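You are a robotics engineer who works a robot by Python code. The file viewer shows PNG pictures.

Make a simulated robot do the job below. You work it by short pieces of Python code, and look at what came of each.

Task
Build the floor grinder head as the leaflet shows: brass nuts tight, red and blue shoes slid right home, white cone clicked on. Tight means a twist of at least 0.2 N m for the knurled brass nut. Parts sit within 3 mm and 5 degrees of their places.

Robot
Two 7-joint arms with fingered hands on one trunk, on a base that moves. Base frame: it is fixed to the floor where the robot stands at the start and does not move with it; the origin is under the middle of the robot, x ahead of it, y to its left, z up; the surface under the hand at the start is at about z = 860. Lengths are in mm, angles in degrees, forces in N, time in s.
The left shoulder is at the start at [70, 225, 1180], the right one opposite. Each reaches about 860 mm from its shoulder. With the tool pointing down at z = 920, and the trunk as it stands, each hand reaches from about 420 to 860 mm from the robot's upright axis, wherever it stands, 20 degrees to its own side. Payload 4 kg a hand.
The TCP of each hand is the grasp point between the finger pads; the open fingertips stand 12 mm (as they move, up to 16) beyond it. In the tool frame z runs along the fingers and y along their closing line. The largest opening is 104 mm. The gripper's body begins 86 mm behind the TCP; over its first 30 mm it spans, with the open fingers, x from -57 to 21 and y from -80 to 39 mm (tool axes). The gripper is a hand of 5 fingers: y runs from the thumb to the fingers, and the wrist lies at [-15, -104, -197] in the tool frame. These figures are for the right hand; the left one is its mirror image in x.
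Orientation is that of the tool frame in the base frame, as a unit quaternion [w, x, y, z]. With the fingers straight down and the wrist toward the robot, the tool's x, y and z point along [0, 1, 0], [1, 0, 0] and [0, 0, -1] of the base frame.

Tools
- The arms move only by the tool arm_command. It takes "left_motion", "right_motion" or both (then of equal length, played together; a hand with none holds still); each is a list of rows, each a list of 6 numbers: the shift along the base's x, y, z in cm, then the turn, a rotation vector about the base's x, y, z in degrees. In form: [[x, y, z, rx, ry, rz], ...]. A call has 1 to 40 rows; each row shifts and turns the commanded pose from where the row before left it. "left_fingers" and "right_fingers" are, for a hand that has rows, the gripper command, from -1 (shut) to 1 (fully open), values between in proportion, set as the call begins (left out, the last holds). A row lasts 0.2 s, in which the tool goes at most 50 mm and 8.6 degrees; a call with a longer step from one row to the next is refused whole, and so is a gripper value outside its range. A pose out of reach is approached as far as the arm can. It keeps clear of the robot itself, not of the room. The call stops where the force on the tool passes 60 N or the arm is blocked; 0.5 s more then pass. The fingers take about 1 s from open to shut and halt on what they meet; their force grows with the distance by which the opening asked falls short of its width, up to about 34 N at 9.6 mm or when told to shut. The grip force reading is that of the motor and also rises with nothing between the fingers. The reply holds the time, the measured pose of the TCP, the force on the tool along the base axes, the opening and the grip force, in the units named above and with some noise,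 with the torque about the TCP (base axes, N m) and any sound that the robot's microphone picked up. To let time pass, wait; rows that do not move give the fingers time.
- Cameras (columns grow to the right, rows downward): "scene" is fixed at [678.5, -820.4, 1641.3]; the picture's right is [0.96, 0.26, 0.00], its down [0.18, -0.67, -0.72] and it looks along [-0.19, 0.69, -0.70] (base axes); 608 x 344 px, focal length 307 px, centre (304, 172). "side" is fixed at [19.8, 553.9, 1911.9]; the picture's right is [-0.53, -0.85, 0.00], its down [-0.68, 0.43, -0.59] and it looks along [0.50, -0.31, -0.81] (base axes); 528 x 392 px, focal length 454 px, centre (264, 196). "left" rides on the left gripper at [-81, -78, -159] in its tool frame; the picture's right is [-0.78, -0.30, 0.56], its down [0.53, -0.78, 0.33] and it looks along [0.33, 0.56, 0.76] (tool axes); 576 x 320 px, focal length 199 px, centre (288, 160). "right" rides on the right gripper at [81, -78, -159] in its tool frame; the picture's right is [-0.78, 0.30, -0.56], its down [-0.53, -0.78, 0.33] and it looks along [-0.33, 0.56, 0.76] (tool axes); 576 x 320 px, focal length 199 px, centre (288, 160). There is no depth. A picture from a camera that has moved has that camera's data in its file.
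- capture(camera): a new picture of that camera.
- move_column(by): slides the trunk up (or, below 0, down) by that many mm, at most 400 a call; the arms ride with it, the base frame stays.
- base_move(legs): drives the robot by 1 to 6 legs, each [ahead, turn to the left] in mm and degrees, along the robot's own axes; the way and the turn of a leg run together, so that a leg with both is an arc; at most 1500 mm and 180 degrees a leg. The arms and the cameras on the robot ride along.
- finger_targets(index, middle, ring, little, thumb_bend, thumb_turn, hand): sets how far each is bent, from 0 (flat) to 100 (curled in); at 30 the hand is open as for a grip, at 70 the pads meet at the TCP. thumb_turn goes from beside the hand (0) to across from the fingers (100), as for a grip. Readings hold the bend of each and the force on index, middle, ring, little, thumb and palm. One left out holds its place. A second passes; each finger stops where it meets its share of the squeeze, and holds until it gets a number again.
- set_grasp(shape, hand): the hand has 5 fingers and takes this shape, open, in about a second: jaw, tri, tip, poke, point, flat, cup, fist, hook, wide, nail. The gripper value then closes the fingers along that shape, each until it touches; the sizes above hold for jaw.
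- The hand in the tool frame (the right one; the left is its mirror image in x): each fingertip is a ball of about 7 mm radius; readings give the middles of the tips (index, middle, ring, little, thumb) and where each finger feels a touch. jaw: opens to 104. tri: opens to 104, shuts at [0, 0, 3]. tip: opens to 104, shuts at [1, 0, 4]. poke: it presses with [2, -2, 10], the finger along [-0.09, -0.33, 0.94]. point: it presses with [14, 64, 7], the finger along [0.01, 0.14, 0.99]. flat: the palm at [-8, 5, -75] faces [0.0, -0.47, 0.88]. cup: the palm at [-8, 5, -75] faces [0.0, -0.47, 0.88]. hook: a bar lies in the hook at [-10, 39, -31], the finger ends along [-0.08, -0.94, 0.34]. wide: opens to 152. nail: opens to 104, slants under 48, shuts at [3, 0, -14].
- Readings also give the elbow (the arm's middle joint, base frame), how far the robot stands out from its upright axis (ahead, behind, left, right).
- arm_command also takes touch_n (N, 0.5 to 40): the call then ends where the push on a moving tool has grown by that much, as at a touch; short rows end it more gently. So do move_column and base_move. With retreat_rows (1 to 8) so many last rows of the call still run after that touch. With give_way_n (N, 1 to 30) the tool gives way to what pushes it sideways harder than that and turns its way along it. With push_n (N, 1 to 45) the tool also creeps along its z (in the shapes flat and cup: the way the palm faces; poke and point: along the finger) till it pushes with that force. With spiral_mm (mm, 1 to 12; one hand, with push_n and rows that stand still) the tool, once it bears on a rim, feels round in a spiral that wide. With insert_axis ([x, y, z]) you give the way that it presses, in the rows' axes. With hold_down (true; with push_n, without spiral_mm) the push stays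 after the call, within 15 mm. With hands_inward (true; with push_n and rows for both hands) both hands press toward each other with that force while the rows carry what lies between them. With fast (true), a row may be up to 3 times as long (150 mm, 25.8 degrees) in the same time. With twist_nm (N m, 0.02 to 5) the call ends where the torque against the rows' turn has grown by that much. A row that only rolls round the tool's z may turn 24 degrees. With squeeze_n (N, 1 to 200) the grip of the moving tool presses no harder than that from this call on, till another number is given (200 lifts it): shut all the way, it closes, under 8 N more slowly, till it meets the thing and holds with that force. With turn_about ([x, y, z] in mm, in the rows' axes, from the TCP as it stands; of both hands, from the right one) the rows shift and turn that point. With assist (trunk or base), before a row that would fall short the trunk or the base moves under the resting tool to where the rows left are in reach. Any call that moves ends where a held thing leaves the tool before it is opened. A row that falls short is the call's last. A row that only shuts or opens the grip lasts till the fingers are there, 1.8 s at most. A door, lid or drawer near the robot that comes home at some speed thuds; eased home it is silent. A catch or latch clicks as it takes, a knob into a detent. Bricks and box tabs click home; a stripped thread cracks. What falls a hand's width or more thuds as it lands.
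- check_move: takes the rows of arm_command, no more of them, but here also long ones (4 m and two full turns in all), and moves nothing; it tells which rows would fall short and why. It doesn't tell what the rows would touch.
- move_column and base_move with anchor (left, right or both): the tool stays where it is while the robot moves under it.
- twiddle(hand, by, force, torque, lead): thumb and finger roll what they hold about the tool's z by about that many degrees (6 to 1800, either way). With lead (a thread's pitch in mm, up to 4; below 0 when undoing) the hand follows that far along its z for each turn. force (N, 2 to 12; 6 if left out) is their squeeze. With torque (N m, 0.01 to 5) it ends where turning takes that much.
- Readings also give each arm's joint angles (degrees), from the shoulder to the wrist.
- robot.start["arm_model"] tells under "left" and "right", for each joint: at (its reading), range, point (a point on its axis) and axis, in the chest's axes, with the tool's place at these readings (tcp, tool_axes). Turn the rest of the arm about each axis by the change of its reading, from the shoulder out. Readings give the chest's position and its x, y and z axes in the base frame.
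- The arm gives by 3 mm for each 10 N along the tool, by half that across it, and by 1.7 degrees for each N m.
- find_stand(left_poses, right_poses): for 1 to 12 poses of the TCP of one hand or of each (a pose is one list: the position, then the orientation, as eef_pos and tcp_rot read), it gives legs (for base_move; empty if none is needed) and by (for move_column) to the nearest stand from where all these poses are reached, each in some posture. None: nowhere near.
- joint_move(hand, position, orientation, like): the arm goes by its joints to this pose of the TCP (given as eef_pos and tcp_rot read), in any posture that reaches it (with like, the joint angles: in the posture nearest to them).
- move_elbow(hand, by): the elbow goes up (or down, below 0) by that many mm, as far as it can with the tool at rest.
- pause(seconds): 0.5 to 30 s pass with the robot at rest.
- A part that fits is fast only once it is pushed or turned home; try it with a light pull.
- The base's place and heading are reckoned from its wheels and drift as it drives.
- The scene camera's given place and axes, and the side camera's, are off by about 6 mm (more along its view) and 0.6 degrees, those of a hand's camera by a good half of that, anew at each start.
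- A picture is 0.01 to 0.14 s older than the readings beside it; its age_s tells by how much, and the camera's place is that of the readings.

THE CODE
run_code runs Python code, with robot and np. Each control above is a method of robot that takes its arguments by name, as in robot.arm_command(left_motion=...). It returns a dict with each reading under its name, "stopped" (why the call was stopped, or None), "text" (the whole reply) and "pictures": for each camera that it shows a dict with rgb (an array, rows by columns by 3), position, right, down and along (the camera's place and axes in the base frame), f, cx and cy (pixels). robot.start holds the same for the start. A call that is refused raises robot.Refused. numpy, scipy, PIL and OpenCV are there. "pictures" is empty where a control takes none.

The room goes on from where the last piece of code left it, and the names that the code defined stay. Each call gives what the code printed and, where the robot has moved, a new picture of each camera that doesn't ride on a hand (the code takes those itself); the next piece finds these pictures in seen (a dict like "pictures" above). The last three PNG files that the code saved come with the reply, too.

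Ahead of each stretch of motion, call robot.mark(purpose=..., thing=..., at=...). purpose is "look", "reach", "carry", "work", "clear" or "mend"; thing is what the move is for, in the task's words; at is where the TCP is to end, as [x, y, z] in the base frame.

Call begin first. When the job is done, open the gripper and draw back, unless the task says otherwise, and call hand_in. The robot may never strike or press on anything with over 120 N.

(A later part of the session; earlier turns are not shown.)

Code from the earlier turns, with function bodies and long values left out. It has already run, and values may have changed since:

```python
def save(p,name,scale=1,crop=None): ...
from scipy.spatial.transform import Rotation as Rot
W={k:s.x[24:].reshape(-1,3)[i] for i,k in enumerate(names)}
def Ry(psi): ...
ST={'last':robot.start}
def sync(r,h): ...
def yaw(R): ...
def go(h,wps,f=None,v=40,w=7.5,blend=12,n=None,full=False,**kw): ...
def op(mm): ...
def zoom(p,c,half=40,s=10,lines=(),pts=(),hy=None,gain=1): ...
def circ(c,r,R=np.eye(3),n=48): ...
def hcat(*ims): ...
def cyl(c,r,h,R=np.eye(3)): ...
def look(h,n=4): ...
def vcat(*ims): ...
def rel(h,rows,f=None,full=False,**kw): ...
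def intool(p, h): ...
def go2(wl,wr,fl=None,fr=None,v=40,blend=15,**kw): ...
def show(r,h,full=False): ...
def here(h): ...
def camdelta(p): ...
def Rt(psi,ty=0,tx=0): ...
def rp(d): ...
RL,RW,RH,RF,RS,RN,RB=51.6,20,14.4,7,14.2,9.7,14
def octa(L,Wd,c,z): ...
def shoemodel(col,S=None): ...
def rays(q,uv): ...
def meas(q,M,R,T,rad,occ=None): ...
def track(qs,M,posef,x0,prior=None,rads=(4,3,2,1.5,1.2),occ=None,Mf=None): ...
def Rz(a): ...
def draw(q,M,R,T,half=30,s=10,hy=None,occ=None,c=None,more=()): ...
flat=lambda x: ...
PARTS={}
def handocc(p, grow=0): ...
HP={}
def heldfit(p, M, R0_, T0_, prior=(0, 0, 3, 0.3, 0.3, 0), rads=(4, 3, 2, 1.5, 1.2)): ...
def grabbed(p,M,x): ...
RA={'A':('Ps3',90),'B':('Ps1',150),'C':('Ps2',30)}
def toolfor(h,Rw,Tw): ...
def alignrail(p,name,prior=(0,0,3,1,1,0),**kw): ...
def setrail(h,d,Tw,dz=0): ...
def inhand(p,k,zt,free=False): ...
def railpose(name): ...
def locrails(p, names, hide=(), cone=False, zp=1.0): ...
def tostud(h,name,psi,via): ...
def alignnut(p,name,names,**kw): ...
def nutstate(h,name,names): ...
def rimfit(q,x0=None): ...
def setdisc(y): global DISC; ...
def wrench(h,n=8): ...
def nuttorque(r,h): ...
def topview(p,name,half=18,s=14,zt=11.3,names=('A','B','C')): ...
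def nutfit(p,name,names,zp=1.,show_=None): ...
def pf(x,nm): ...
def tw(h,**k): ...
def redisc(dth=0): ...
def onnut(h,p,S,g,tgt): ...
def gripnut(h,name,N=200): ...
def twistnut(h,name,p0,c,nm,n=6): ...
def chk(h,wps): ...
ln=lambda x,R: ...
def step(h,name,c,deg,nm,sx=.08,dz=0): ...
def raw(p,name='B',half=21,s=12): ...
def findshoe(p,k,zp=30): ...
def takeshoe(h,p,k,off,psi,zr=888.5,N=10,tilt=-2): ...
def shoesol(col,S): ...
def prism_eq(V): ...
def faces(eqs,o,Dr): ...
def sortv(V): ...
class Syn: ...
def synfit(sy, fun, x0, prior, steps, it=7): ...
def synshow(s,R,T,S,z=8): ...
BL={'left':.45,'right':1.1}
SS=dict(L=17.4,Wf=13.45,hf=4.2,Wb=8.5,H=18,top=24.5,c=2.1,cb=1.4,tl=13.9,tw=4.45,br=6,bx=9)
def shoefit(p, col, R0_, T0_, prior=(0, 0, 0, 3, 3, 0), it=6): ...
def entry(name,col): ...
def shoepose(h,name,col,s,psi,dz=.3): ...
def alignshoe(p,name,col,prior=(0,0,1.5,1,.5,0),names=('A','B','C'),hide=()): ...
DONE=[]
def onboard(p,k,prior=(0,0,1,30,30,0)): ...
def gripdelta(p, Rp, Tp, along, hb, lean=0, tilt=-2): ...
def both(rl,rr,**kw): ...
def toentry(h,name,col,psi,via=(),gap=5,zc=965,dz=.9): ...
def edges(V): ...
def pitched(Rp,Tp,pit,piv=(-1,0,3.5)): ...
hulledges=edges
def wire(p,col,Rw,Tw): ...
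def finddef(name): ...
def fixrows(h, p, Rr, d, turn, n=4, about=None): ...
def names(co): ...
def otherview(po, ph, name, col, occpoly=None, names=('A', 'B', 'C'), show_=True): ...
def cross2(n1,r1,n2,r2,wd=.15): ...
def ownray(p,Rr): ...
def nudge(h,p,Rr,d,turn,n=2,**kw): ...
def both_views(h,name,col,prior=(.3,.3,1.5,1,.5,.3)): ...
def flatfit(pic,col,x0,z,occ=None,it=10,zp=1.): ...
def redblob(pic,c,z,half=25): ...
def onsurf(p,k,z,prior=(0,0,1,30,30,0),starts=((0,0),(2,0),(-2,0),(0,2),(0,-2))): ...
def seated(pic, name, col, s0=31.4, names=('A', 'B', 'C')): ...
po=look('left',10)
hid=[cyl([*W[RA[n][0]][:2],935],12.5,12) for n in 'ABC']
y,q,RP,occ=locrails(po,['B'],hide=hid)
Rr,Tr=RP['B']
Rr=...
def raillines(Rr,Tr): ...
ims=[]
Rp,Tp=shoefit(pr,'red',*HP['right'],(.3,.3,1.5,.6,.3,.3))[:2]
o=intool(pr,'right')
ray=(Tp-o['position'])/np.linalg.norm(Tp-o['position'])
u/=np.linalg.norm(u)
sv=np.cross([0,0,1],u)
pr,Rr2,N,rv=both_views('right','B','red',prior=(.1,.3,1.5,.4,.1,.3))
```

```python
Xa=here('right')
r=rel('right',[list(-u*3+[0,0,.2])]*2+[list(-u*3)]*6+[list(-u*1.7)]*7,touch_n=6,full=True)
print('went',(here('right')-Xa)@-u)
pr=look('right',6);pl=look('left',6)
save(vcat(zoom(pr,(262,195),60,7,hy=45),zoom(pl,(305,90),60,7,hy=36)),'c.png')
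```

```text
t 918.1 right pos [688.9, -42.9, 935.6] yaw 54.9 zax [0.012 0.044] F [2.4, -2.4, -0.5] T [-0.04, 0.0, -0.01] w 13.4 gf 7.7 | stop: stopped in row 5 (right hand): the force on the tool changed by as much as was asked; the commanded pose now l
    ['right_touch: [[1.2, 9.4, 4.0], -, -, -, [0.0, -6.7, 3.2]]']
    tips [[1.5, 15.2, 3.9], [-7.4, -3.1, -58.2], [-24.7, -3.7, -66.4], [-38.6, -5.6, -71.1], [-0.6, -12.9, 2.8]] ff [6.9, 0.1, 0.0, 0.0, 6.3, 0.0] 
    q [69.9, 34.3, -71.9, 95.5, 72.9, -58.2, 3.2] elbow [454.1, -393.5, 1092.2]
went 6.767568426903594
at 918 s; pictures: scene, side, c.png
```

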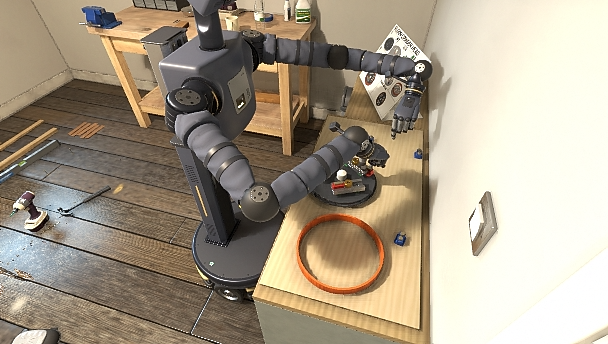

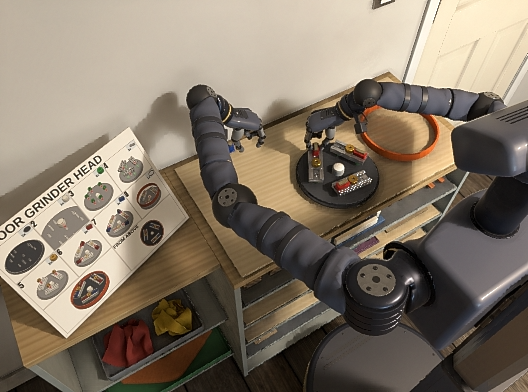

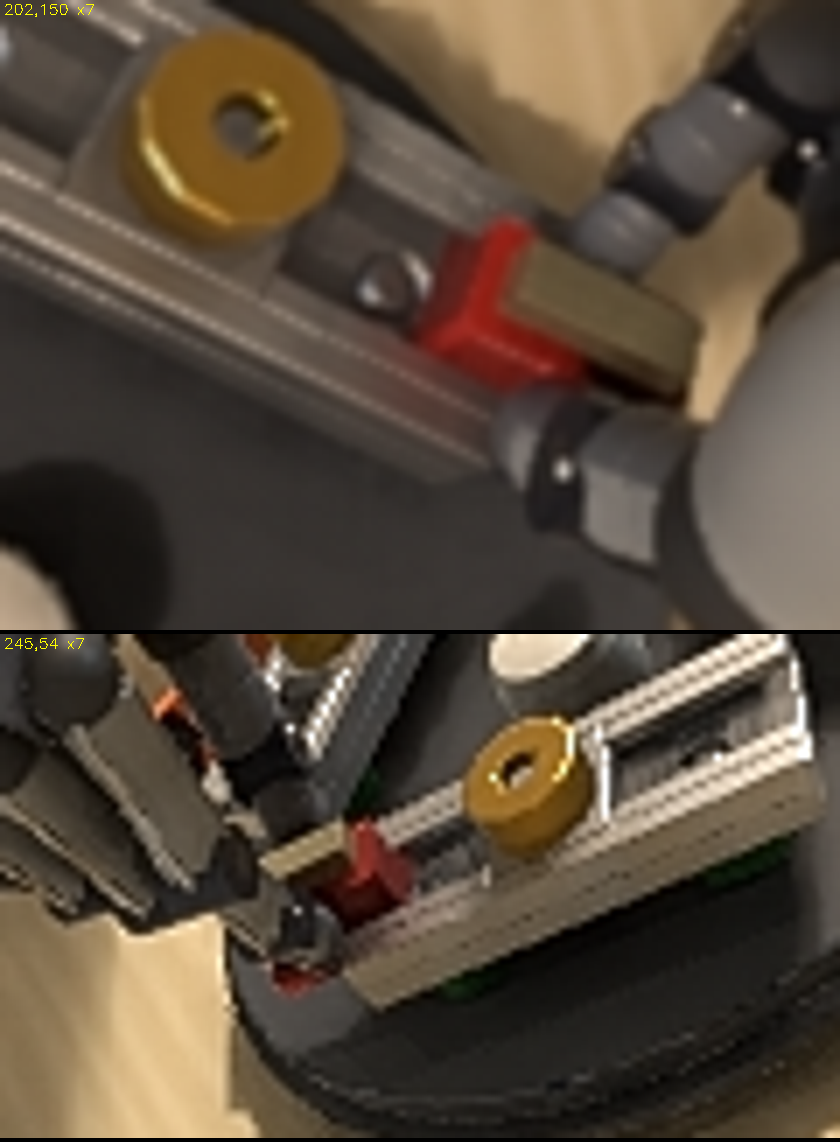

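```python
def pushhome(h,u,back,dz0,dz1,side=0,total=None):
    sv=np.cross([0,0,1],u)
    r=rel(h,[list(u*.7),list(u*.8)],f=op(24))
    r=rel(h,[list(u*(back-1.5)*w+sv*side*w+[0,0,dz0*w]) for w in(.25,.45,.3)])
    Xa=here(h)
    r=rel(h,[[0,0,0]],f=-1,squeeze_n=8,full=True)
    return Xa
Xa=pushhome('right',u,24,-3.2,0)
pr=look('right',6);pl=look('left',6)
save(vcat(zoom(pr,(262,195),60,7,hy=45),zoom(pl,(295,90),60,7,hy=36)),'c.png')
```

```text
t 919.6 right pos [687.2, -41.8, 936.0] yaw 55.1 zax [0.015 0.048] F [-0.4, 0.1, -0.1] T [0.02, 0.01, 0.02] w 23.3 gf 0.1 | stop: 
t 920.8 right pos [708.6, -53.2, 932.1] yaw 55.1 zax [0.015 0.048] F [0.4, -0.3, 0.8] T [0.0, -0.01, 0.02] w 23.3 gf 0.1 | stop: 
t 922.0 right pos [708.5, -53.5, 931.8] yaw 55.1 zax [0.014 0.046] F [0.5, 0.2, -0.2] T [-0.01, -0.04, 0.03] w 0.0 gf 6.8 | stop: 
    ['right_mean force: [0.0, -0.04, 0.3]']
    tips [[1.5, 6.1, 4.0], [-9.2, -3.5, -46.8], [-25.5, -7.3, -55.2], [-35.5, -8.4, -62.3], [-0.2, -7.0, 4.0]] ff [0.1, 0.0, 0.0, 0.0, 0.0, 0.1] 
    q [70.0, 34.0, -71.0, 90.7, 75.8, -57.8, -2.3] elbow [455.5, -394.0, 1090.7]
at 922 s; pictures: scene, side, c.png
```

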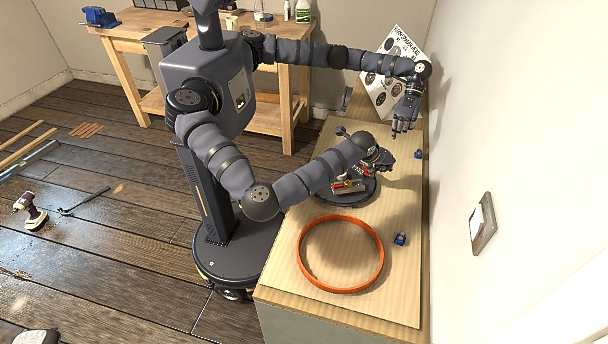

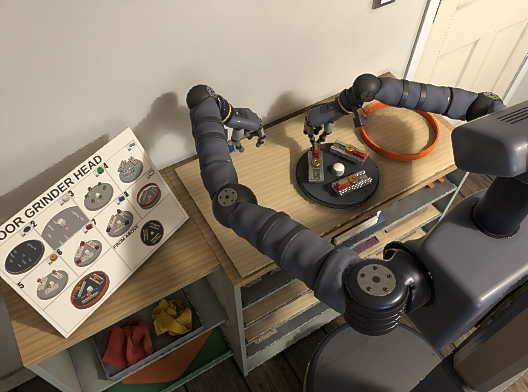

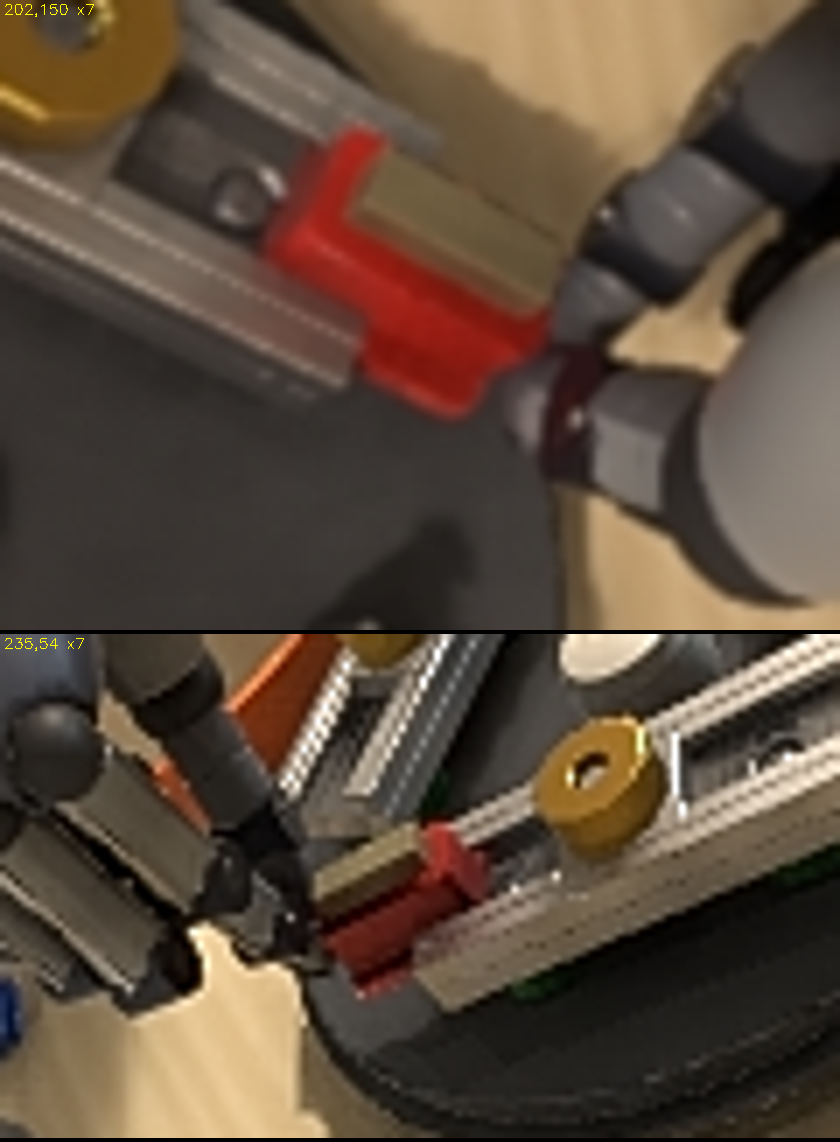

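```python
Xa=here('right')
r=rel('right',[list(-u*3+[0,0,.6])]*3+[list(-u*3+[0,0,1.5])]*3+[list(-u*1.6)]*9,touch_n=7,full=True)
print('went',(here('right')-Xa)@-u)
pr=look('right',6);pl=look('left',6)
save(vcat(zoom(pr,(252,190),60,7,hy=45),zoom(pl,(305,85),60,7,hy=36)),'c.png')
```

```text
t 925.3 right pos [687.9, -43.6, 940.4] yaw 54.7 zax [0.013 0.04 ] F [3.9, -2.0, 0.1] T [0.0, 0.0, 0.01] w 0.0 gf 7.9 | stop: stopped in row 14 (right hand): the force on the tool changed by as much as was asked; the commanded pose now 
    tips [[2.4, 3.2, 4.1], [-8.7, -2.0, -59.2], [-26.0, -3.7, -64.7], [-36.9, -5.7, -71.3], [-0.2, -6.2, 2.8]] ff [0.1, 0.0, 0.0, 0.1, 0.0, 0.1] 
    q [70.1, 34.3, -71.2, 95.7, 73.0, -59.2, 3.3] elbow [456.6, -394.3, 1092.2]
went 22.6069520134108
at 925 s; pictures: scene, side, c.png
```

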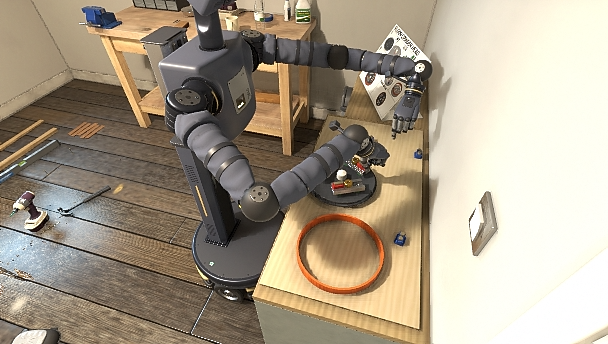

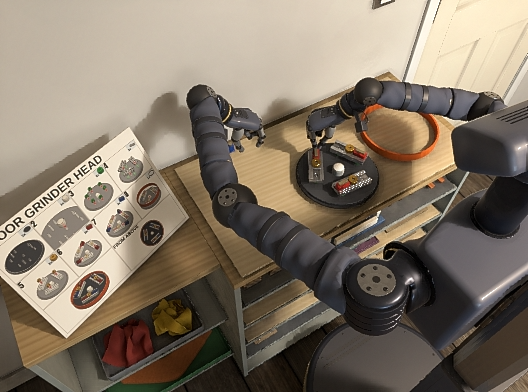

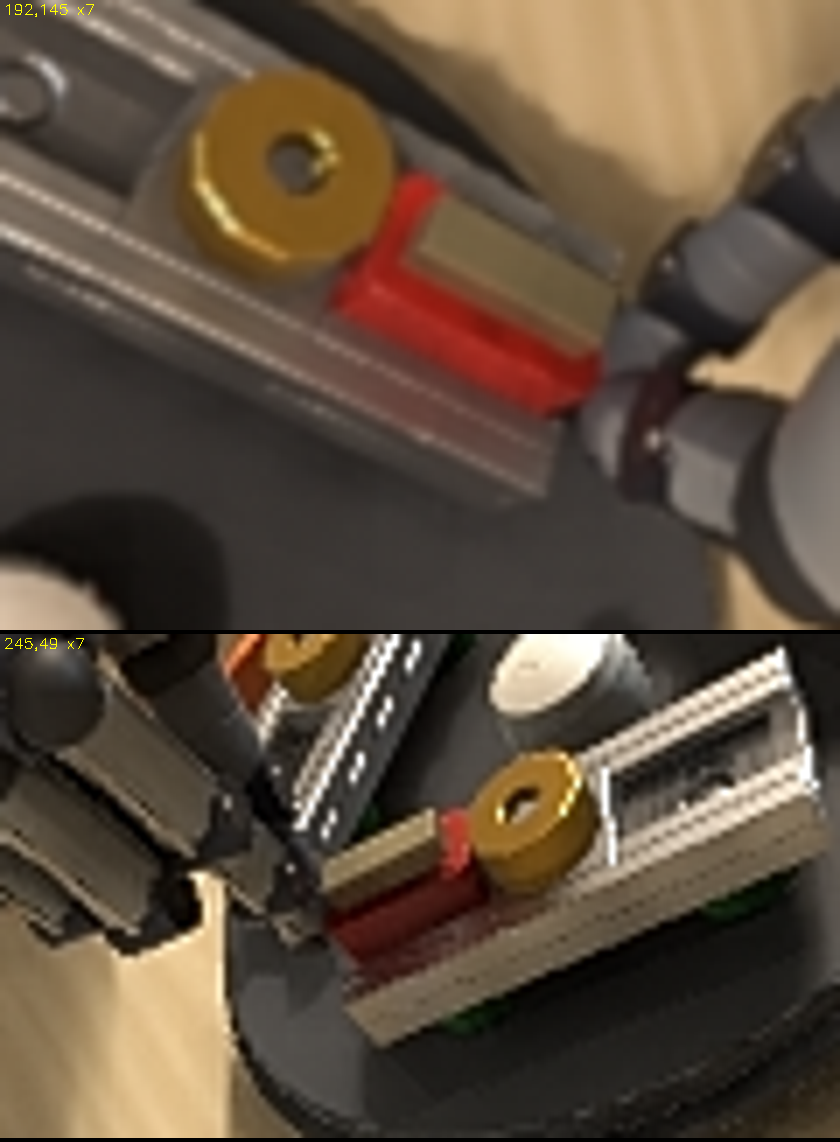

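```python
DONE.append(('B','red'))
ims=[]
for k in('blue1','blue2'):
    best=min((flatfit(pl,'blue',PARTS[k]+[dx,dy,0],870,None,it=7) for dx,dy in((0,0),(2.5,0),(-2.5,0),(0,2.5),(0,-2.5))),key=lambda t:t[1]);x,e,s,fun=best;print(k,PARTS[k],x,e);ims.append(synshow(s,*fun(x),6))
save(vcat(*ims),'a.png')
def pregrip(k,psi,along,hb=12.3,z=870):
    Rg=Rt(psi,0,-3);return np.r_[PARTS[k][:2],z+hb]-along*Ry(psi)[:,0]-Rg@[0,-1.2,3.5],Rg
GL,RgL=pregrip('blue1',PARTS['blue1'][2]-90,-2);GR,RgR=pregrip('blue3',PARTS['blue3'][2]-90,2);print(GL,yaw(RgL),GR,yaw(RgR))
X=here('right')
wr=[(X+u*6+[0,0,3],None),(X+u*12+[0,0,30],None),((790,-200,960),Rt(0,0,-3)),((*GR[:2],930),RgR),((*GR[:2],912),None)];chk('right',wr)
wl=[((*GL[:2],935),RgL),((*GL[:2],912),None)];chk('left',wl)
```

```text
blue1 [670.898 197.094 -17.592] [670.582 199.307 -18.03    0.108] 7.6
blue2 [864.778 152.54   87.818] [863.982 154.845  88.717  -0.048] 6.7
[672.498 195.522 885.858] -107.59238580588897 [ 817.941 -256.513  885.858] -14.879874190359901
every row is in reach
right fingertips at the last pose, as now bent (base frame): [[822.0, -253.0, 907.0], [810.0, -263.0, 970.0], [804.0, -278.0, 975.0], [800.0, -289.0, 981.0], [812.0, -254.0, 908.0]]
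every row is in reach
left fingertips at the last pose, as now bent (base frame): [[667.0, 173.0, 905.0], [685.0, 199.0, 955.0], [701.0, 198.0, 963.0], [712.0, 196.0, 970.0], [682.0, 218.0, 904.0]]
at 925 s; pictures: scene, side, a.png
```

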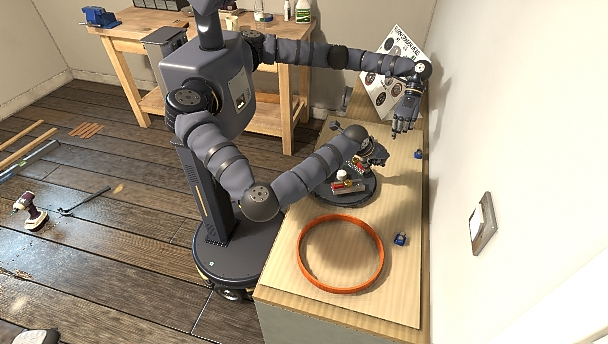

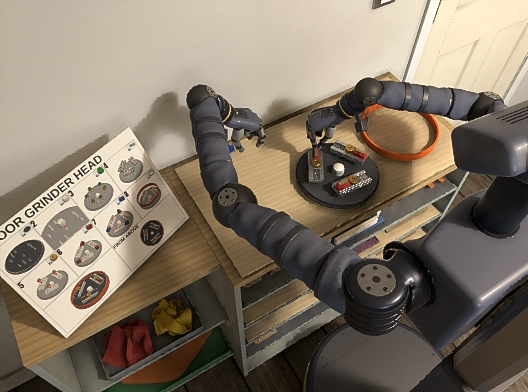

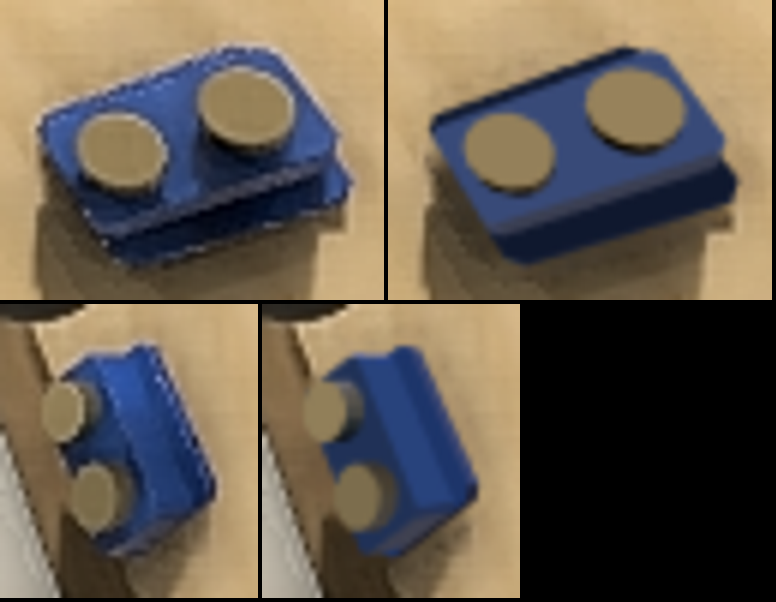

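```python
robot.mark(purpose='clear',thing='red shoe',at=[float(v) for v in wr[1][0]])
go('right',wr[:2],blend=4,f=op(33))
pc=look('left',6);save(hcat(*seated(pc,'B','red')),'c.png')
robot.mark(purpose='reach',thing='blue shoe',at=[float(v) for v in GR])
go2(wl,wr[2:],blend=10)
ims=[];Dg={}
for h,k,al in(('left','blue1',-2),('right','blue3',2)):
    p=look(h,6);Rp,Tp,s=onsurf(p,k,870);Dg[h]=gripdelta(p,Rp,Tp,al,12.0 if h=='left' else 10.5,tilt=-3);print(Dg[h][0],yaw(Dg[h][1]));ims.append(synshow(s,Rp,Tp,SS,6))
save(vcat(*ims),'a.png')
```

```text
t 926.0 right pos [697.7, -47.1, 969.6] yaw 55.1 zax [0.01  0.045] F [-0.4, 0.3, -0.2] T [-0.03, 0.0, -0.04] w 25.7 gf 0.2 | stop: 
locrails [-1.755  1.047  0.918 -0.153 -0.221  1.42 ] 0.32 72 [126, 157, 126]
B red centre from stud [32.002 -0.647  0.854] 7.0
t 928.8 left pos [675.2, 194.6, 908.2] yaw -107.3 zax [-0.004 -0.05 ] F [0.2, 1.1, 0.4] T [0.0, -0.01, 0.03] w 31.4 gf 0.0 | stop: 
t 928.8 right pos [816.8, -254.7, 910.7] yaw -14.6 zax [ 0.051 -0.011] F [-0.8, 0.3, 0.1] T [-0.01, 0.0, -0.01] w 34.0 gf 0.0 | stop: 
blue1 in tool [-5.73  -4.558 37.739] world [671.087 199.959 -17.839] 870.38 [-0.086  0.882  0.372  0.021  0.015 -0.241] 6.4 [0.109 0.126 0.243] camdelta [-0.1   -1.069 -0.286]
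[ -2.62    2.711 -22.409] -107.83861363340554
blue3 in tool [ 2.675 -4.892 41.525] world [ 815.234 -251.828   74.683] 869.76 [ 1.84   2.802 -0.249  0.016 -0.006 -0.429] 4.3 [0.279 0.345 0.69 ] camdelta [-0.358  0.551 -1.533]
[ -1.474   1.226 -27.652] -15.316792774351654
at 929 s; pictures: scene, side, c.png, a.png
```

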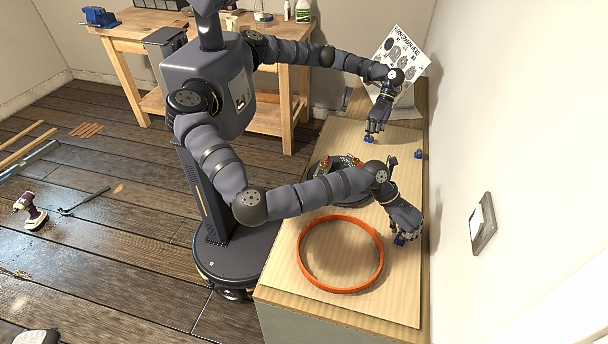

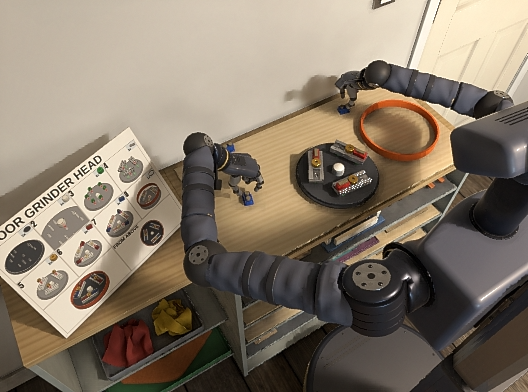

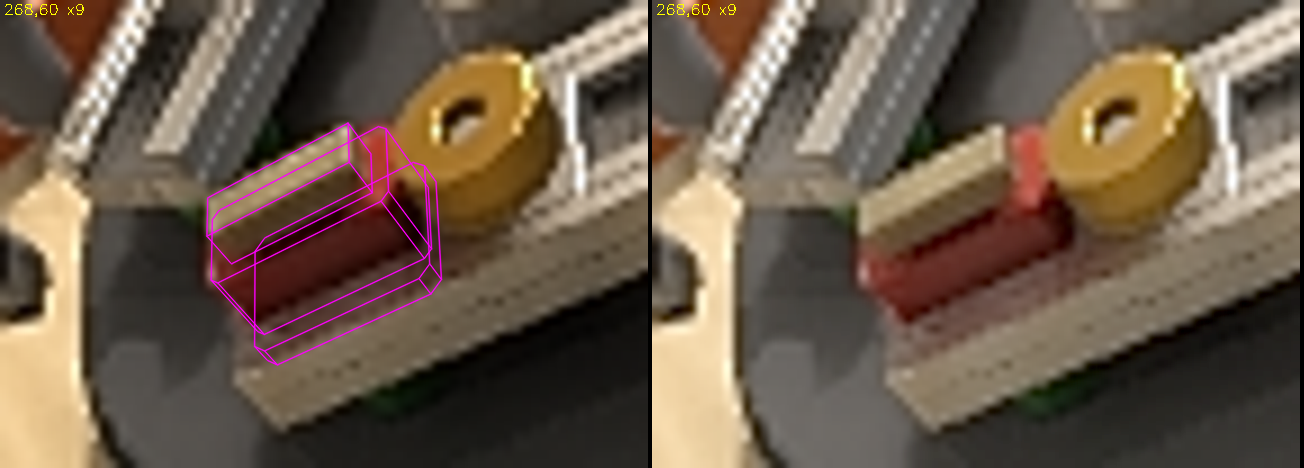

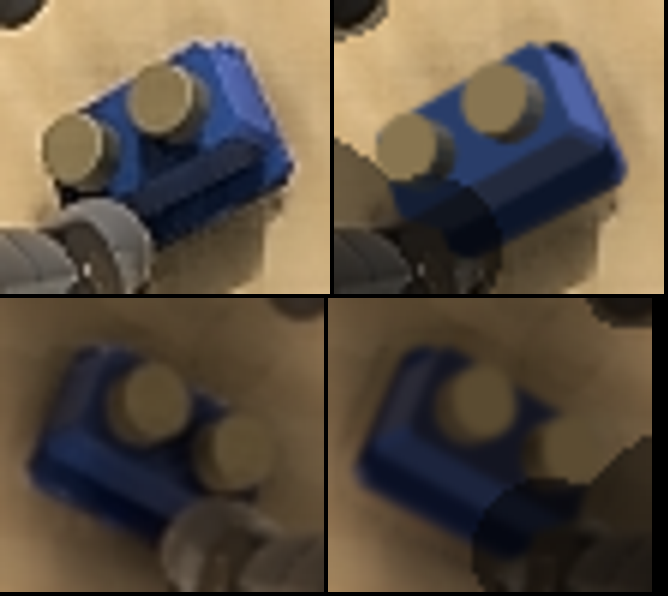

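```python
w={h:[(here(h)+Dg[h][0]*[1,1,.35],Dg[h][1]),(here(h)+Dg[h][0],None)] for h in Dg}
go2(w['left'],w['right'],blend=4,v=12,touch_n=5)
ims=[]
for h,k,al in(('left','blue1',-2),('right','blue3',2)):
    p=look(h,6);Rp,Tp,s=onsurf(p,k,870,starts=((0,0),));Dg[h]=gripdelta(p,Rp,Tp,al,12.0 if h=='left' else 10.5,tilt=-3);print(Dg[h][0],yaw(Dg[h][1]));ims.append(hcat(synshow(s,Rp,Tp,SS,6),zoom(p,(305 if h=='left' else 271,200),45,5,hy=36)))
save(vcat(*ims),'a.png')
```

```text
t 930.4 left pos [672.5, 198.3, 885.3] yaw -107.8 zax [-0.018 -0.052] F [0.4, -0.2, -0.4] T [0.02, -0.01, -0.02] w 31.4 gf 0.0 | stop: 
t 930.4 right pos [814.9, -253.5, 883.2] yaw -15.0 zax [ 0.053 -0.013] F [-0.1, 0.8, 0.2] T [0.02, 0.02, 0.01] w 34.0 gf 0.0 | stop: 
blue1 in tool [-2.871 -1.154 15.642] world [669.404 200.508 -17.707] 870.11 [-1.771  0.006  0.111  0.01   0.015  0.139] 6.4 [0.11  0.161 0.257] camdelta [ 0.396 -1.045 -0.964]
[-1.103 -0.413 -0.114] -107.70682341912439
blue3 in tool [ 2.491 -0.473 13.277] world [ 817.352 -251.988   76.166] 870.22 [ 0.405 -2.086  0.222  0.011 -0.011  1.484] 4.5 [0.349 0.455 0.732] camdelta [-1.569  0.894 -0.586]
[1.39  0.221 0.786] -13.83387232350165
at 930 s; pictures: scene, side, a.png
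```

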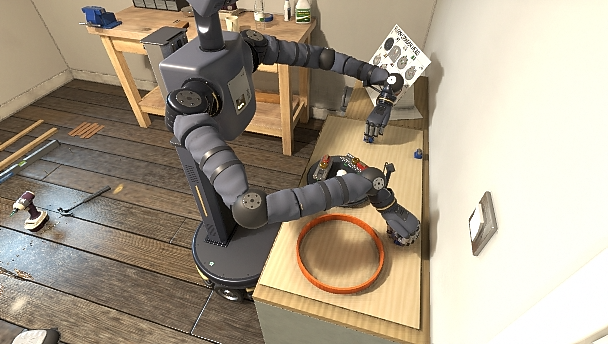

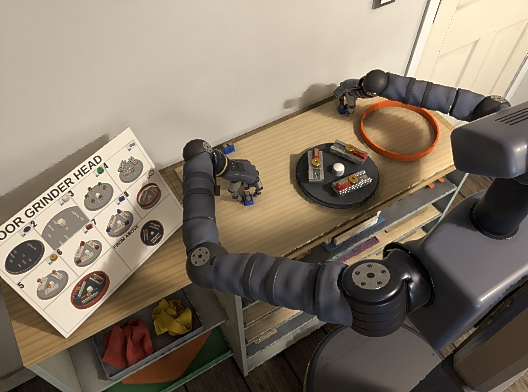

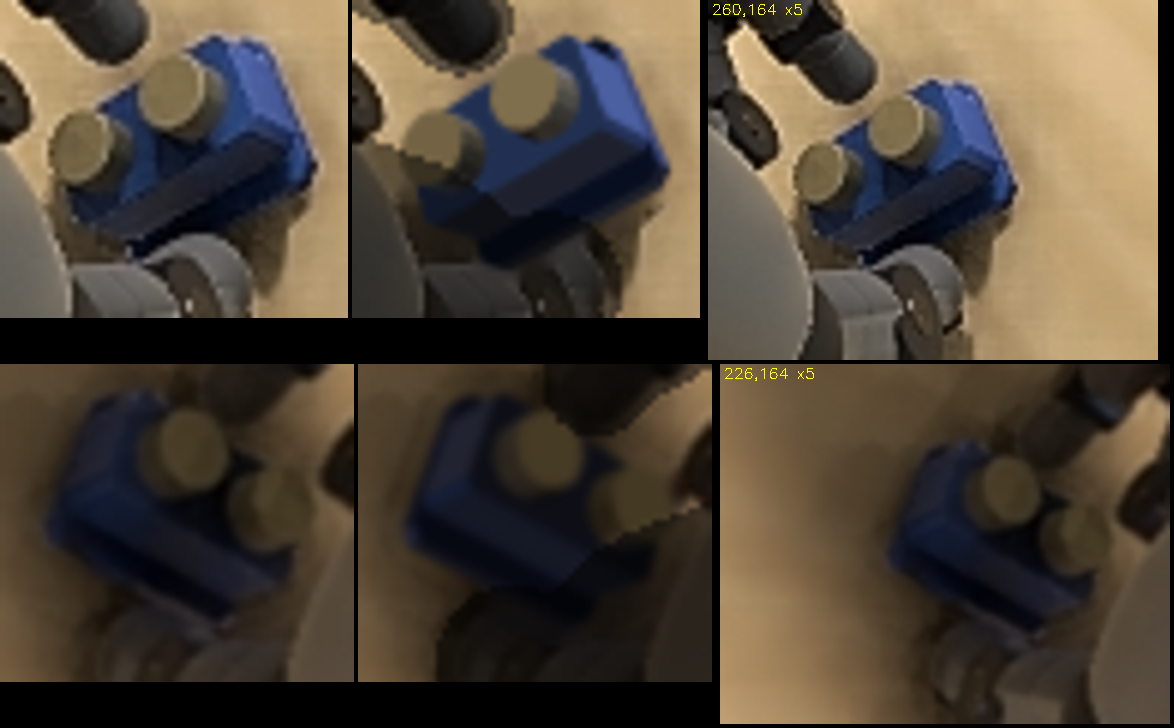

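```python
r=robot.arm_command(left_motion=[[0]*6],right_motion=[[0]*6],left_fingers=-1,right_fingers=-1,squeeze_n=8);ST['last']=r
for h in('left','right'): sync(r,h);show(r,h,True)
def bytouch(p,Rp,Tp,rs,w=1.):
    # slide the pose along the line of sight until the shoe's middle plane lies between the pads
    h=p['h'];o=intool(p,h);ray=(Tp-o['position'])/np.linalg.norm(Tp-o['position'])
    M=np.mean([(np.array(r_[h+'_touch'][0])+r_[h+'_touch'][4])/2 for r_ in rs],0);n=Rp[:,1];t=(M-Tp)@n/(ray@n);print('pads middle',M,'slide',t,'->',Tp+w*t*ray);return Rp,Tp+w*t*ray
ims=[]
for h,k in(('left','blue1'),('right','blue3')):
    p=look(h,6);Rp,Tp,s=onsurf(p,k,870,prior=(0,0,1,5,5,0),starts=((0,0),));HP[h]=(Rp,Tp);bytouch(p,Rp,Tp,[r]);ims.append(hcat(synshow(s,Rp,Tp,SS,6),zoom(p,(305 if h=='left' else 271,200),45,5,hy=36)))
save(vcat(*ims),'a.png')
```

```text
t 932.3 left pos [672.5, 198.5, 885.3] yaw -107.8 zax [-0.018 -0.052] F [-0.3, -0.2, 0.7] T [0.0, 0.01, -0.02] w 13.2 gf 8.0 | stop: 
    ['left_mean force: [-0.14, -0.11, 0.4]', 'left_touch: [[-1.4, 7.5, 4.0], -, -, -, [0.5, -10.3, 3.8]]']
    tips [[-0.7, 13.2, 3.8], [8.1, -4.0, -55.2], [24.9, -7.8, -62.8], [36.0, -7.7, -67.5], [-0.8, -15.5, 2.3]] ff [6.8, 0.0, 0.1, 0.1, 6.8, 0.1] 
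    q [67.5, 39.7, -68.6, 68.8, 111.5, -84.7, -83.9] elbow [434.0, 419.8, 1084.8]
t 932.3 right pos [814.9, -254.1, 884.0] yaw -15.0 zax [ 0.053 -0.013] F [0.7, 0.3, 2.0] T [0.0, 0.05, -0.02] w 11.7 gf 7.9 | stop: 
    ['right_mean force: [0.51, -0.05, 0.52]', 'right_touch: [[0.6, 8.1, 4.1], -, -, -, [0.4, -10.9, 4.0]]']
    tips [[1.6, 12.4, 3.8], [-8.7, -3.1, -53.8], [-24.5, -7.1, -60.1], [-36.0, -8.6, -66.4], [-0.1, -15.8, 3.2]] ff [8.3, 0.0, 0.0, 0.0, 8.2, 0.0] 
    q [67.7, 37.8, -72.1, 77.6, 38.7, -66.6, 59.3] elbow [441.3, -414.0, 1086.8]
blue1 in tool [-2.308 -1.723 16.523] world [670.059 201.015 -19.281] 869.18 [ 0.469  0.682 -0.821  0.479  0.357 -1.572] 6.9 [0.137 0.189 0.274] camdelta [ 0.443 -1.035 -0.934]
pads middle [-0.45 -1.4   3.9 ] slide -1.3104332289295866 -> [-2.799 -2.2   15.406]
blue3 in tool [ 3.035 -2.672 14.661] world [ 814.589 -251.126   76.101] 869.62 [ 0.18   2.888 -0.38   0.242 -0.242 -0.06 ] 4.2 [0.368 0.511 0.784] camdelta [-0.726  0.493 -0.78 ]
pads middle [ 0.5  -1.4   4.05] slide 1.533490215032534 -> [ 2.438 -2.113 15.958]
at 932 s; pictures: scene, side, a.png
```

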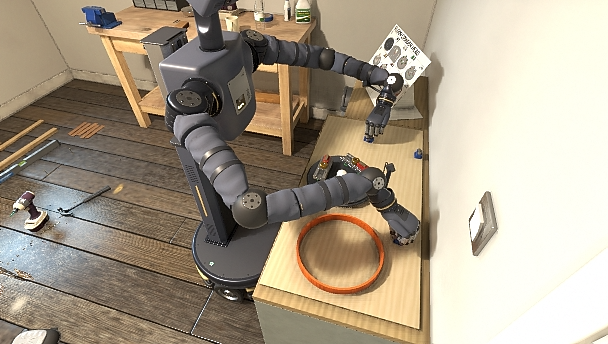

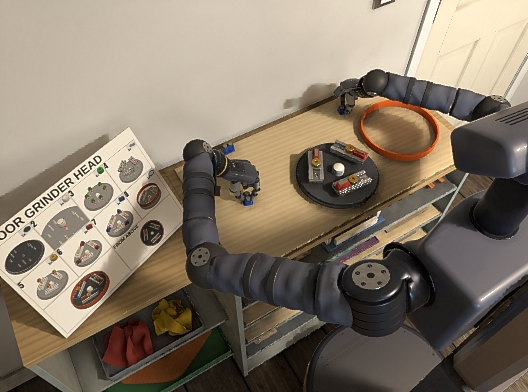

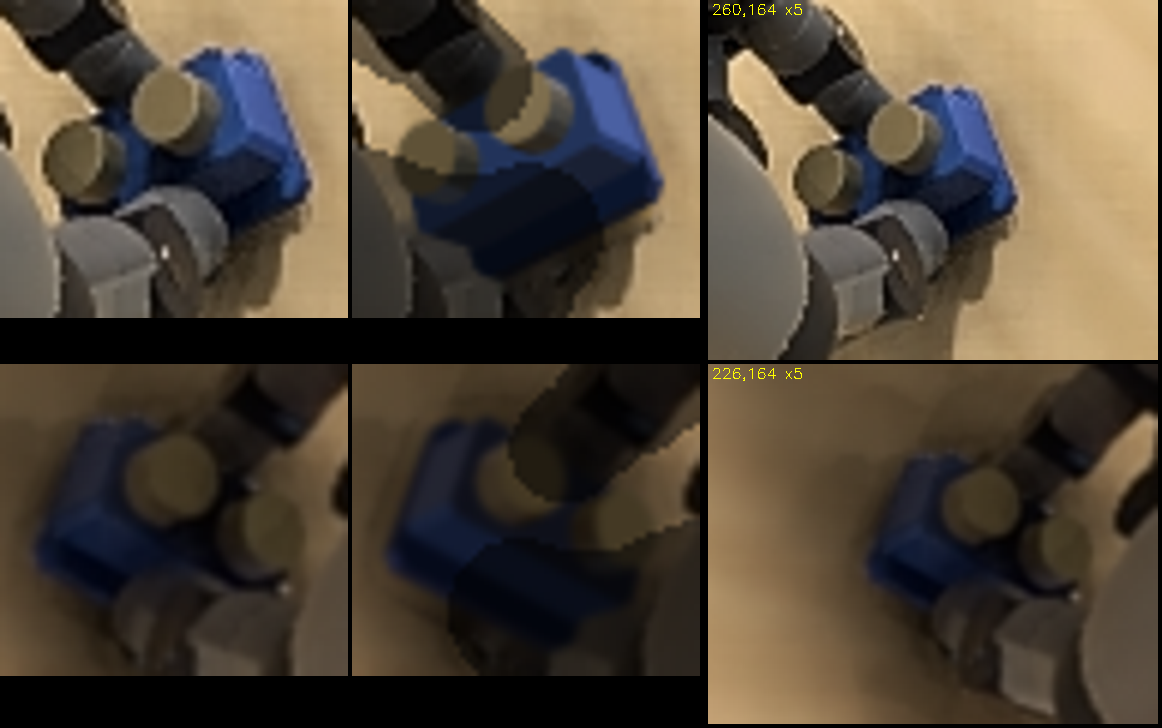

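```python
HP['right']=(HP['right'][0],np.array([2.4,-2.1,16.1]));HP['left']=(HP['left'][0],np.array([-2.5,-1.9,16.0]))
S_,u,an=entry('A','blue');X1,R1=shoepose('right','A','blue',RL+SS['L']+9,-5,.9);X=here('right');print(X1,yaw(R1),u)
wr=[(X+[0,0,55],None),((680,-235,965),None),((*(X1+u*10)[:2],962),R1),(X1+u*4+[0,0,1],None),(X1,None)];chk('right',wr)
X=here('left');wl=[(X+[0,0,50],None),((715,60,975),None),((718,-10,980),Rt(-103,0,-3))];chk('left',wl)
```

```text
[ 536.607 -139.818  933.097] -5.8853562666419945 [-0.082 -0.997  0.   ]
every row is in reach
right fingertips at the last pose, as now bent (base frame): [[550.0, -140.0, 928.0], [531.0, -147.0, 984.0], [525.0, -164.0, 991.0], [522.0, -174.0, 997.0], [522.0, -138.0, 928.0]]
every row is in reach
left fingertips at the last pose, as now bent (base frame): [[713.0, -23.0, 977.0], [727.0, -6.0, 1035.0], [744.0, -6.0, 1043.0], [755.0, -8.0, 1048.0], [721.0, 4.0, 976.0]]
at 932 s; pictures: scene, side
```

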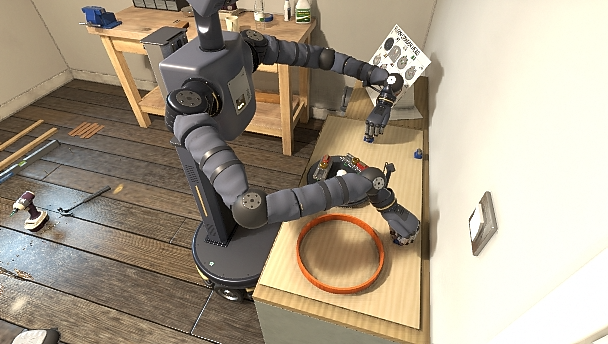

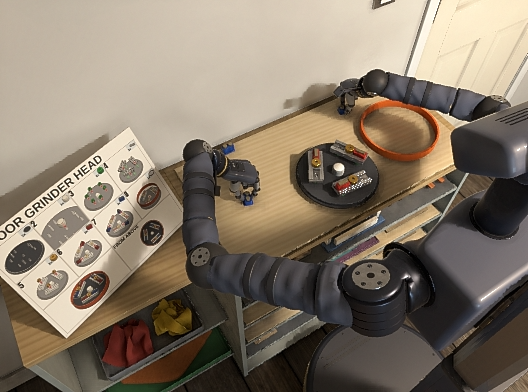

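```python
robot.mark(purpose='carry',thing='blue shoe',at=[float(v) for v in X1])
r=go2(wl,wr,blend=7);show(r,'right',True);show(r,'left',True)
if not r['stopped']: pr,Rr2,N,rv=both_views('right','A','blue',prior=(.3,.3,1.5,.4,.3,.3))
```

```text
t 935.2 left pos [717.0, -9.5, 979.0] yaw -102.8 zax [-0.007 -0.047] F [0.6, 0.3, -1.9] T [-0.02, -0.02, 0.0] w 13.8 gf 8.0 | stop: 
t 935.2 right pos [536.4, -139.8, 931.5] yaw -5.8 zax [ 0.054 -0.006] F [-0.2, 0.9, -1.0] T [0.0, 0.02, 0.01] w 12.6 gf 7.8 | stop: 
t 935.2 right pos [536.4, -139.8, 931.5] yaw -5.8 zax [ 0.054 -0.006] F [-0.2, 0.9, -1.0] T [0.0, 0.02, 0.01] w 12.6 gf 7.8 | stop: 
    ['right_touch: [[2.0, 6.9, 4.5], -, -, -, [0.0, -10.5, 3.6]]']
    tips [[1.6, 12.4, 3.8], [-8.1, -1.5, -58.6], [-24.0, -3.7, -65.6], [-37.0, -5.0, -71.8], [-0.1, -15.8, 3.2]] ff [7.8, 0.1, 0.0, 0.1, 7.8, 0.1] 
    q [62.6, 46.0, -76.5, 140.5, 32.1, -102.0, 88.5] elbow [405.3, -447.6, 1073.4]
t 935.2 left pos [717.0, -9.5, 979.0] yaw -102.8 zax [-0.007 -0.047] F [0.6, 0.3, -1.9] T [-0.02, -0.02, 0.0] w 13.8 gf 8.0 | stop: 
    ['left_touch: [[-1.2, 8.1, 3.6], -, -, -, [-0.7, -9.9, 2.5]]']
    tips [[-0.7, 13.2, 3.8], [8.6, -2.6, -58.6], [25.0, -3.5, -65.7], [36.2, -6.5, -71.0], [-0.5, -14.5, 2.9]] ff [7.2, 0.1, 0.0, 0.0, 7.3, 0.0] 
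    q [79.7, 12.7, -69.8, 55.7, 106.9, -80.2, -63.6] elbow [508.9, 278.6, 1132.6]
locrails [-1.606  0.08  -0.322  0.987  0.161  0.818] 0.36 74 [157, 127, 126]
held change [ 3.008  0.58   1.289 -1.307 -3.425  1.292] 4.8 
 centre (along,side,up) [72.458 -0.093  2.235] nose [ 3.475 -0.227  2.987] turn [1.291 2.477 0.417]
locrails [-0.235  1.254 -0.887  0.098  0.617  0.748] 0.34 94 [200, 194, 214]
rail free [ 0.057  0.357 -0.232 -1.233  0.037  0.064] shoe [ 1.131 -1.871  0.992 -0.283 -1.088 -0.87 ] 6.1 
 nose [ 6.208  1.169 -0.678] turn [ 0.575  2.306 -1.737] ray [ 0.679 -0.312 -0.664]
=> nose [5.162 1.409 0.097]
at 935 s; pictures: scene, side, a.png, b.png
```

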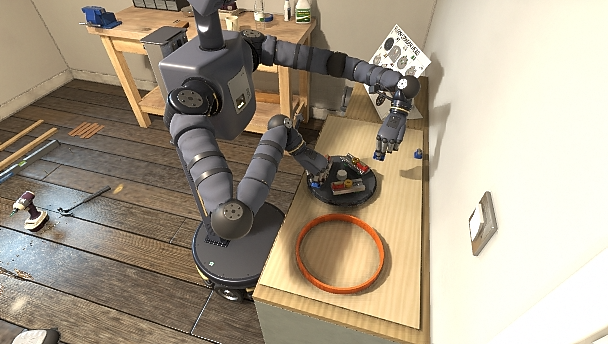

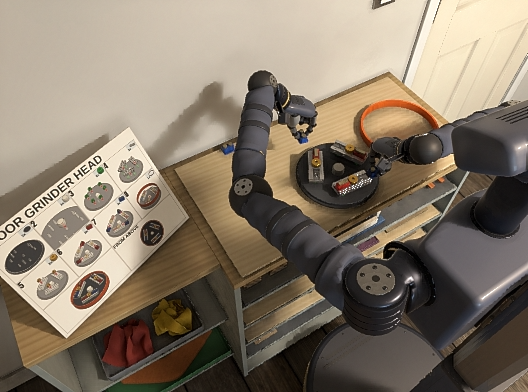

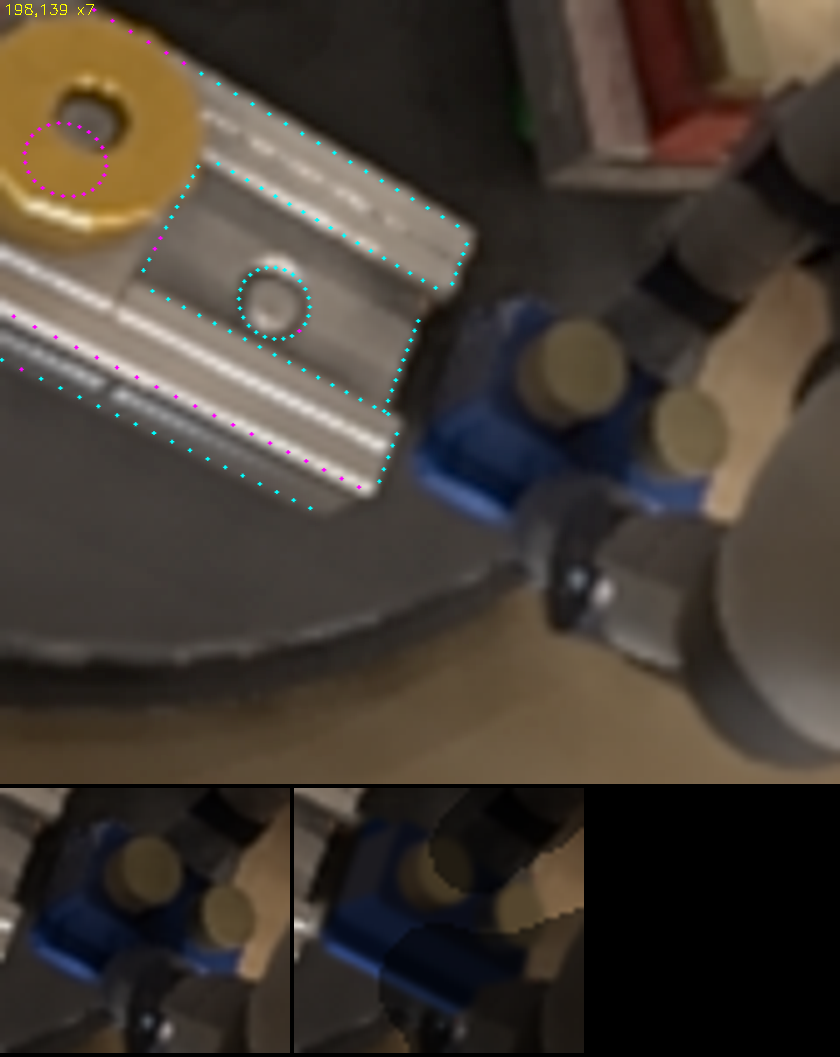

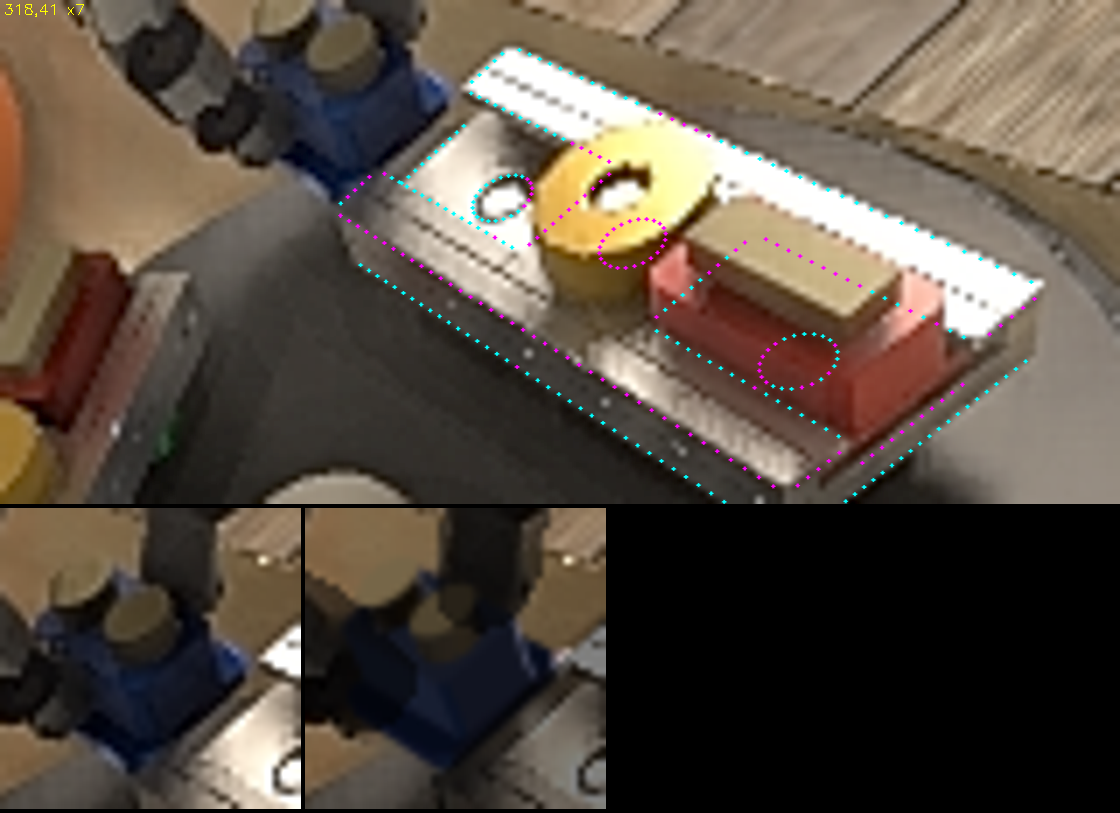

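```python
def shoefit(p,col,R0_,T0_,prior=(0,0,0,3,3,0),it=6):
    h=p['h'];o=intool(p,h);fun=lambda x,i=0:(R0_@Rot.from_rotvec(np.radians(x[3:6])).as_matrix(),T0_+R0_@x[:3],SS)
    tp=np.array(p['r'][h+'_fingertips'])[4];ho=handocc(p,-1.5)
    s=Syn(o,col,*fun(np.zeros(6)),lambda uv:ho(uv,col=='red'),BL[h]);x,e,sd=synfit([s],fun,np.zeros(6),prior,[.25]*3+[.6]*3,it);R,T,_=fun(x)
    return R,T,x,e,sd,s
def blue_wire(q,col,Rw,Tw):
    if col=='red': return wire(q,col,Rw,Tw)
    L=[];C=Rw.T@(q['position']-Tw)
    for V in shoesol(col,SS)[:2]:
        for ij,a,b in hulledges(V):
            if a[:3]@C+a[3]>0 or b[:3]@C+b[3]>0: L.append(V[ij]@Rw.T+Tw)
    for sx in(-1,1): cc=circ([sx*SS['bx'],0,SS['top']],SS['br']);L.append(np.r_[cc,cc[:1]]@Rw.T+Tw)
    return L
def railin(pic,name,col,more=()):
    hid=list(more)+[cyl([*W[RA[n][0]][:2],935],12.5,12) for n in 'ABC']+[np.vstack(shoesol(c_,SS))@Rz(entry(n,c_)[2]).T+entry(n,c_)[0]+entry(n,c_)[1]*31.5 for n,c_ in DONE]
    y,q,RP,occ=locrails(pic,[name],hide=hid);Rr,Tr=RP[name]
    return q,(Rr if Rr[:,0]@entry(name,col)[1]>0 else Rr@Rz(180)),Tr
def overlay2(pics,name,col,nose,turn):
    ims=[]
    for pic in pics:
        q,Rr,Tr=railin(pic,name,col);Rs=Rr@Rot.from_rotvec(np.radians(turn)).as_matrix();Tw=Tr+Rr@(np.array(nose)+[RL,0,RF])+Rs[:,0]*SS['L']
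        hf=int(np.clip(36*190/np.linalg.norm(q['position']-Tw)*1.1,22,40));sc=int(round(420/hf));c0=Tr+Rr@[60,0,15]
        ims.append(hcat(zoom(q,c0,hf,sc,lines=blue_wire(q,col,Rs,Tw)+raillines(Rr,Tr),hy=int(hf*.75),gain=1.7),zoom(q,c0,hf,sc,hy=int(hf*.75),gain=1.7)))
    return vcat(*ims)
c,n1,rv,Rr2=alignshoe(pr,'A','blue',prior=(.3,.3,1.5,.6,.6,.5));pl=look('left',8);n2,r2=otherview(pl,pr,'A','blue',show_=False);N=cross2(n1,ownray(pr,Rr2),n2,r2);print(N)
save(overlay2([pr,pl],'A','blue',N,rv),'b.png')
```

```text
locrails [-1.606  0.08  -0.322  0.987  0.161  0.818] 0.36 74 [157, 127, 126]
held change [ 3.535  0.817  1.828 -1.467 -4.413  1.546] 4.8 
 centre (along,side,up) [71.918 -0.322  2.765] nose [ 2.952 -0.537  3.816] turn [1.457 3.464 0.673]
locrails [-0.271  1.224 -0.939  0.067  0.615  0.754] 0.34 95 [197, 194, 214]
rail free [ 0.062  0.357 -0.235 -1.23   0.031  0.071] shoe [ 0.145 -1.373  0.193 -0.127 -1.056 -0.847] 6.0 
 nose [ 7.167  0.636 -1.53 ] turn [ 0.409  2.304 -1.726] ray [ 0.679 -0.313 -0.664]
[4.991 1.389 0.312]
locrails [-2.19   0.302  1.812 -0.01  -0.015  0.354] 0.22 74 [157]
locrails [ 0.329  1.773 -0.017 -0.339  0.622  0.333] 0.17 95 [164]
at 935 s; pictures: a.png, b.png
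```

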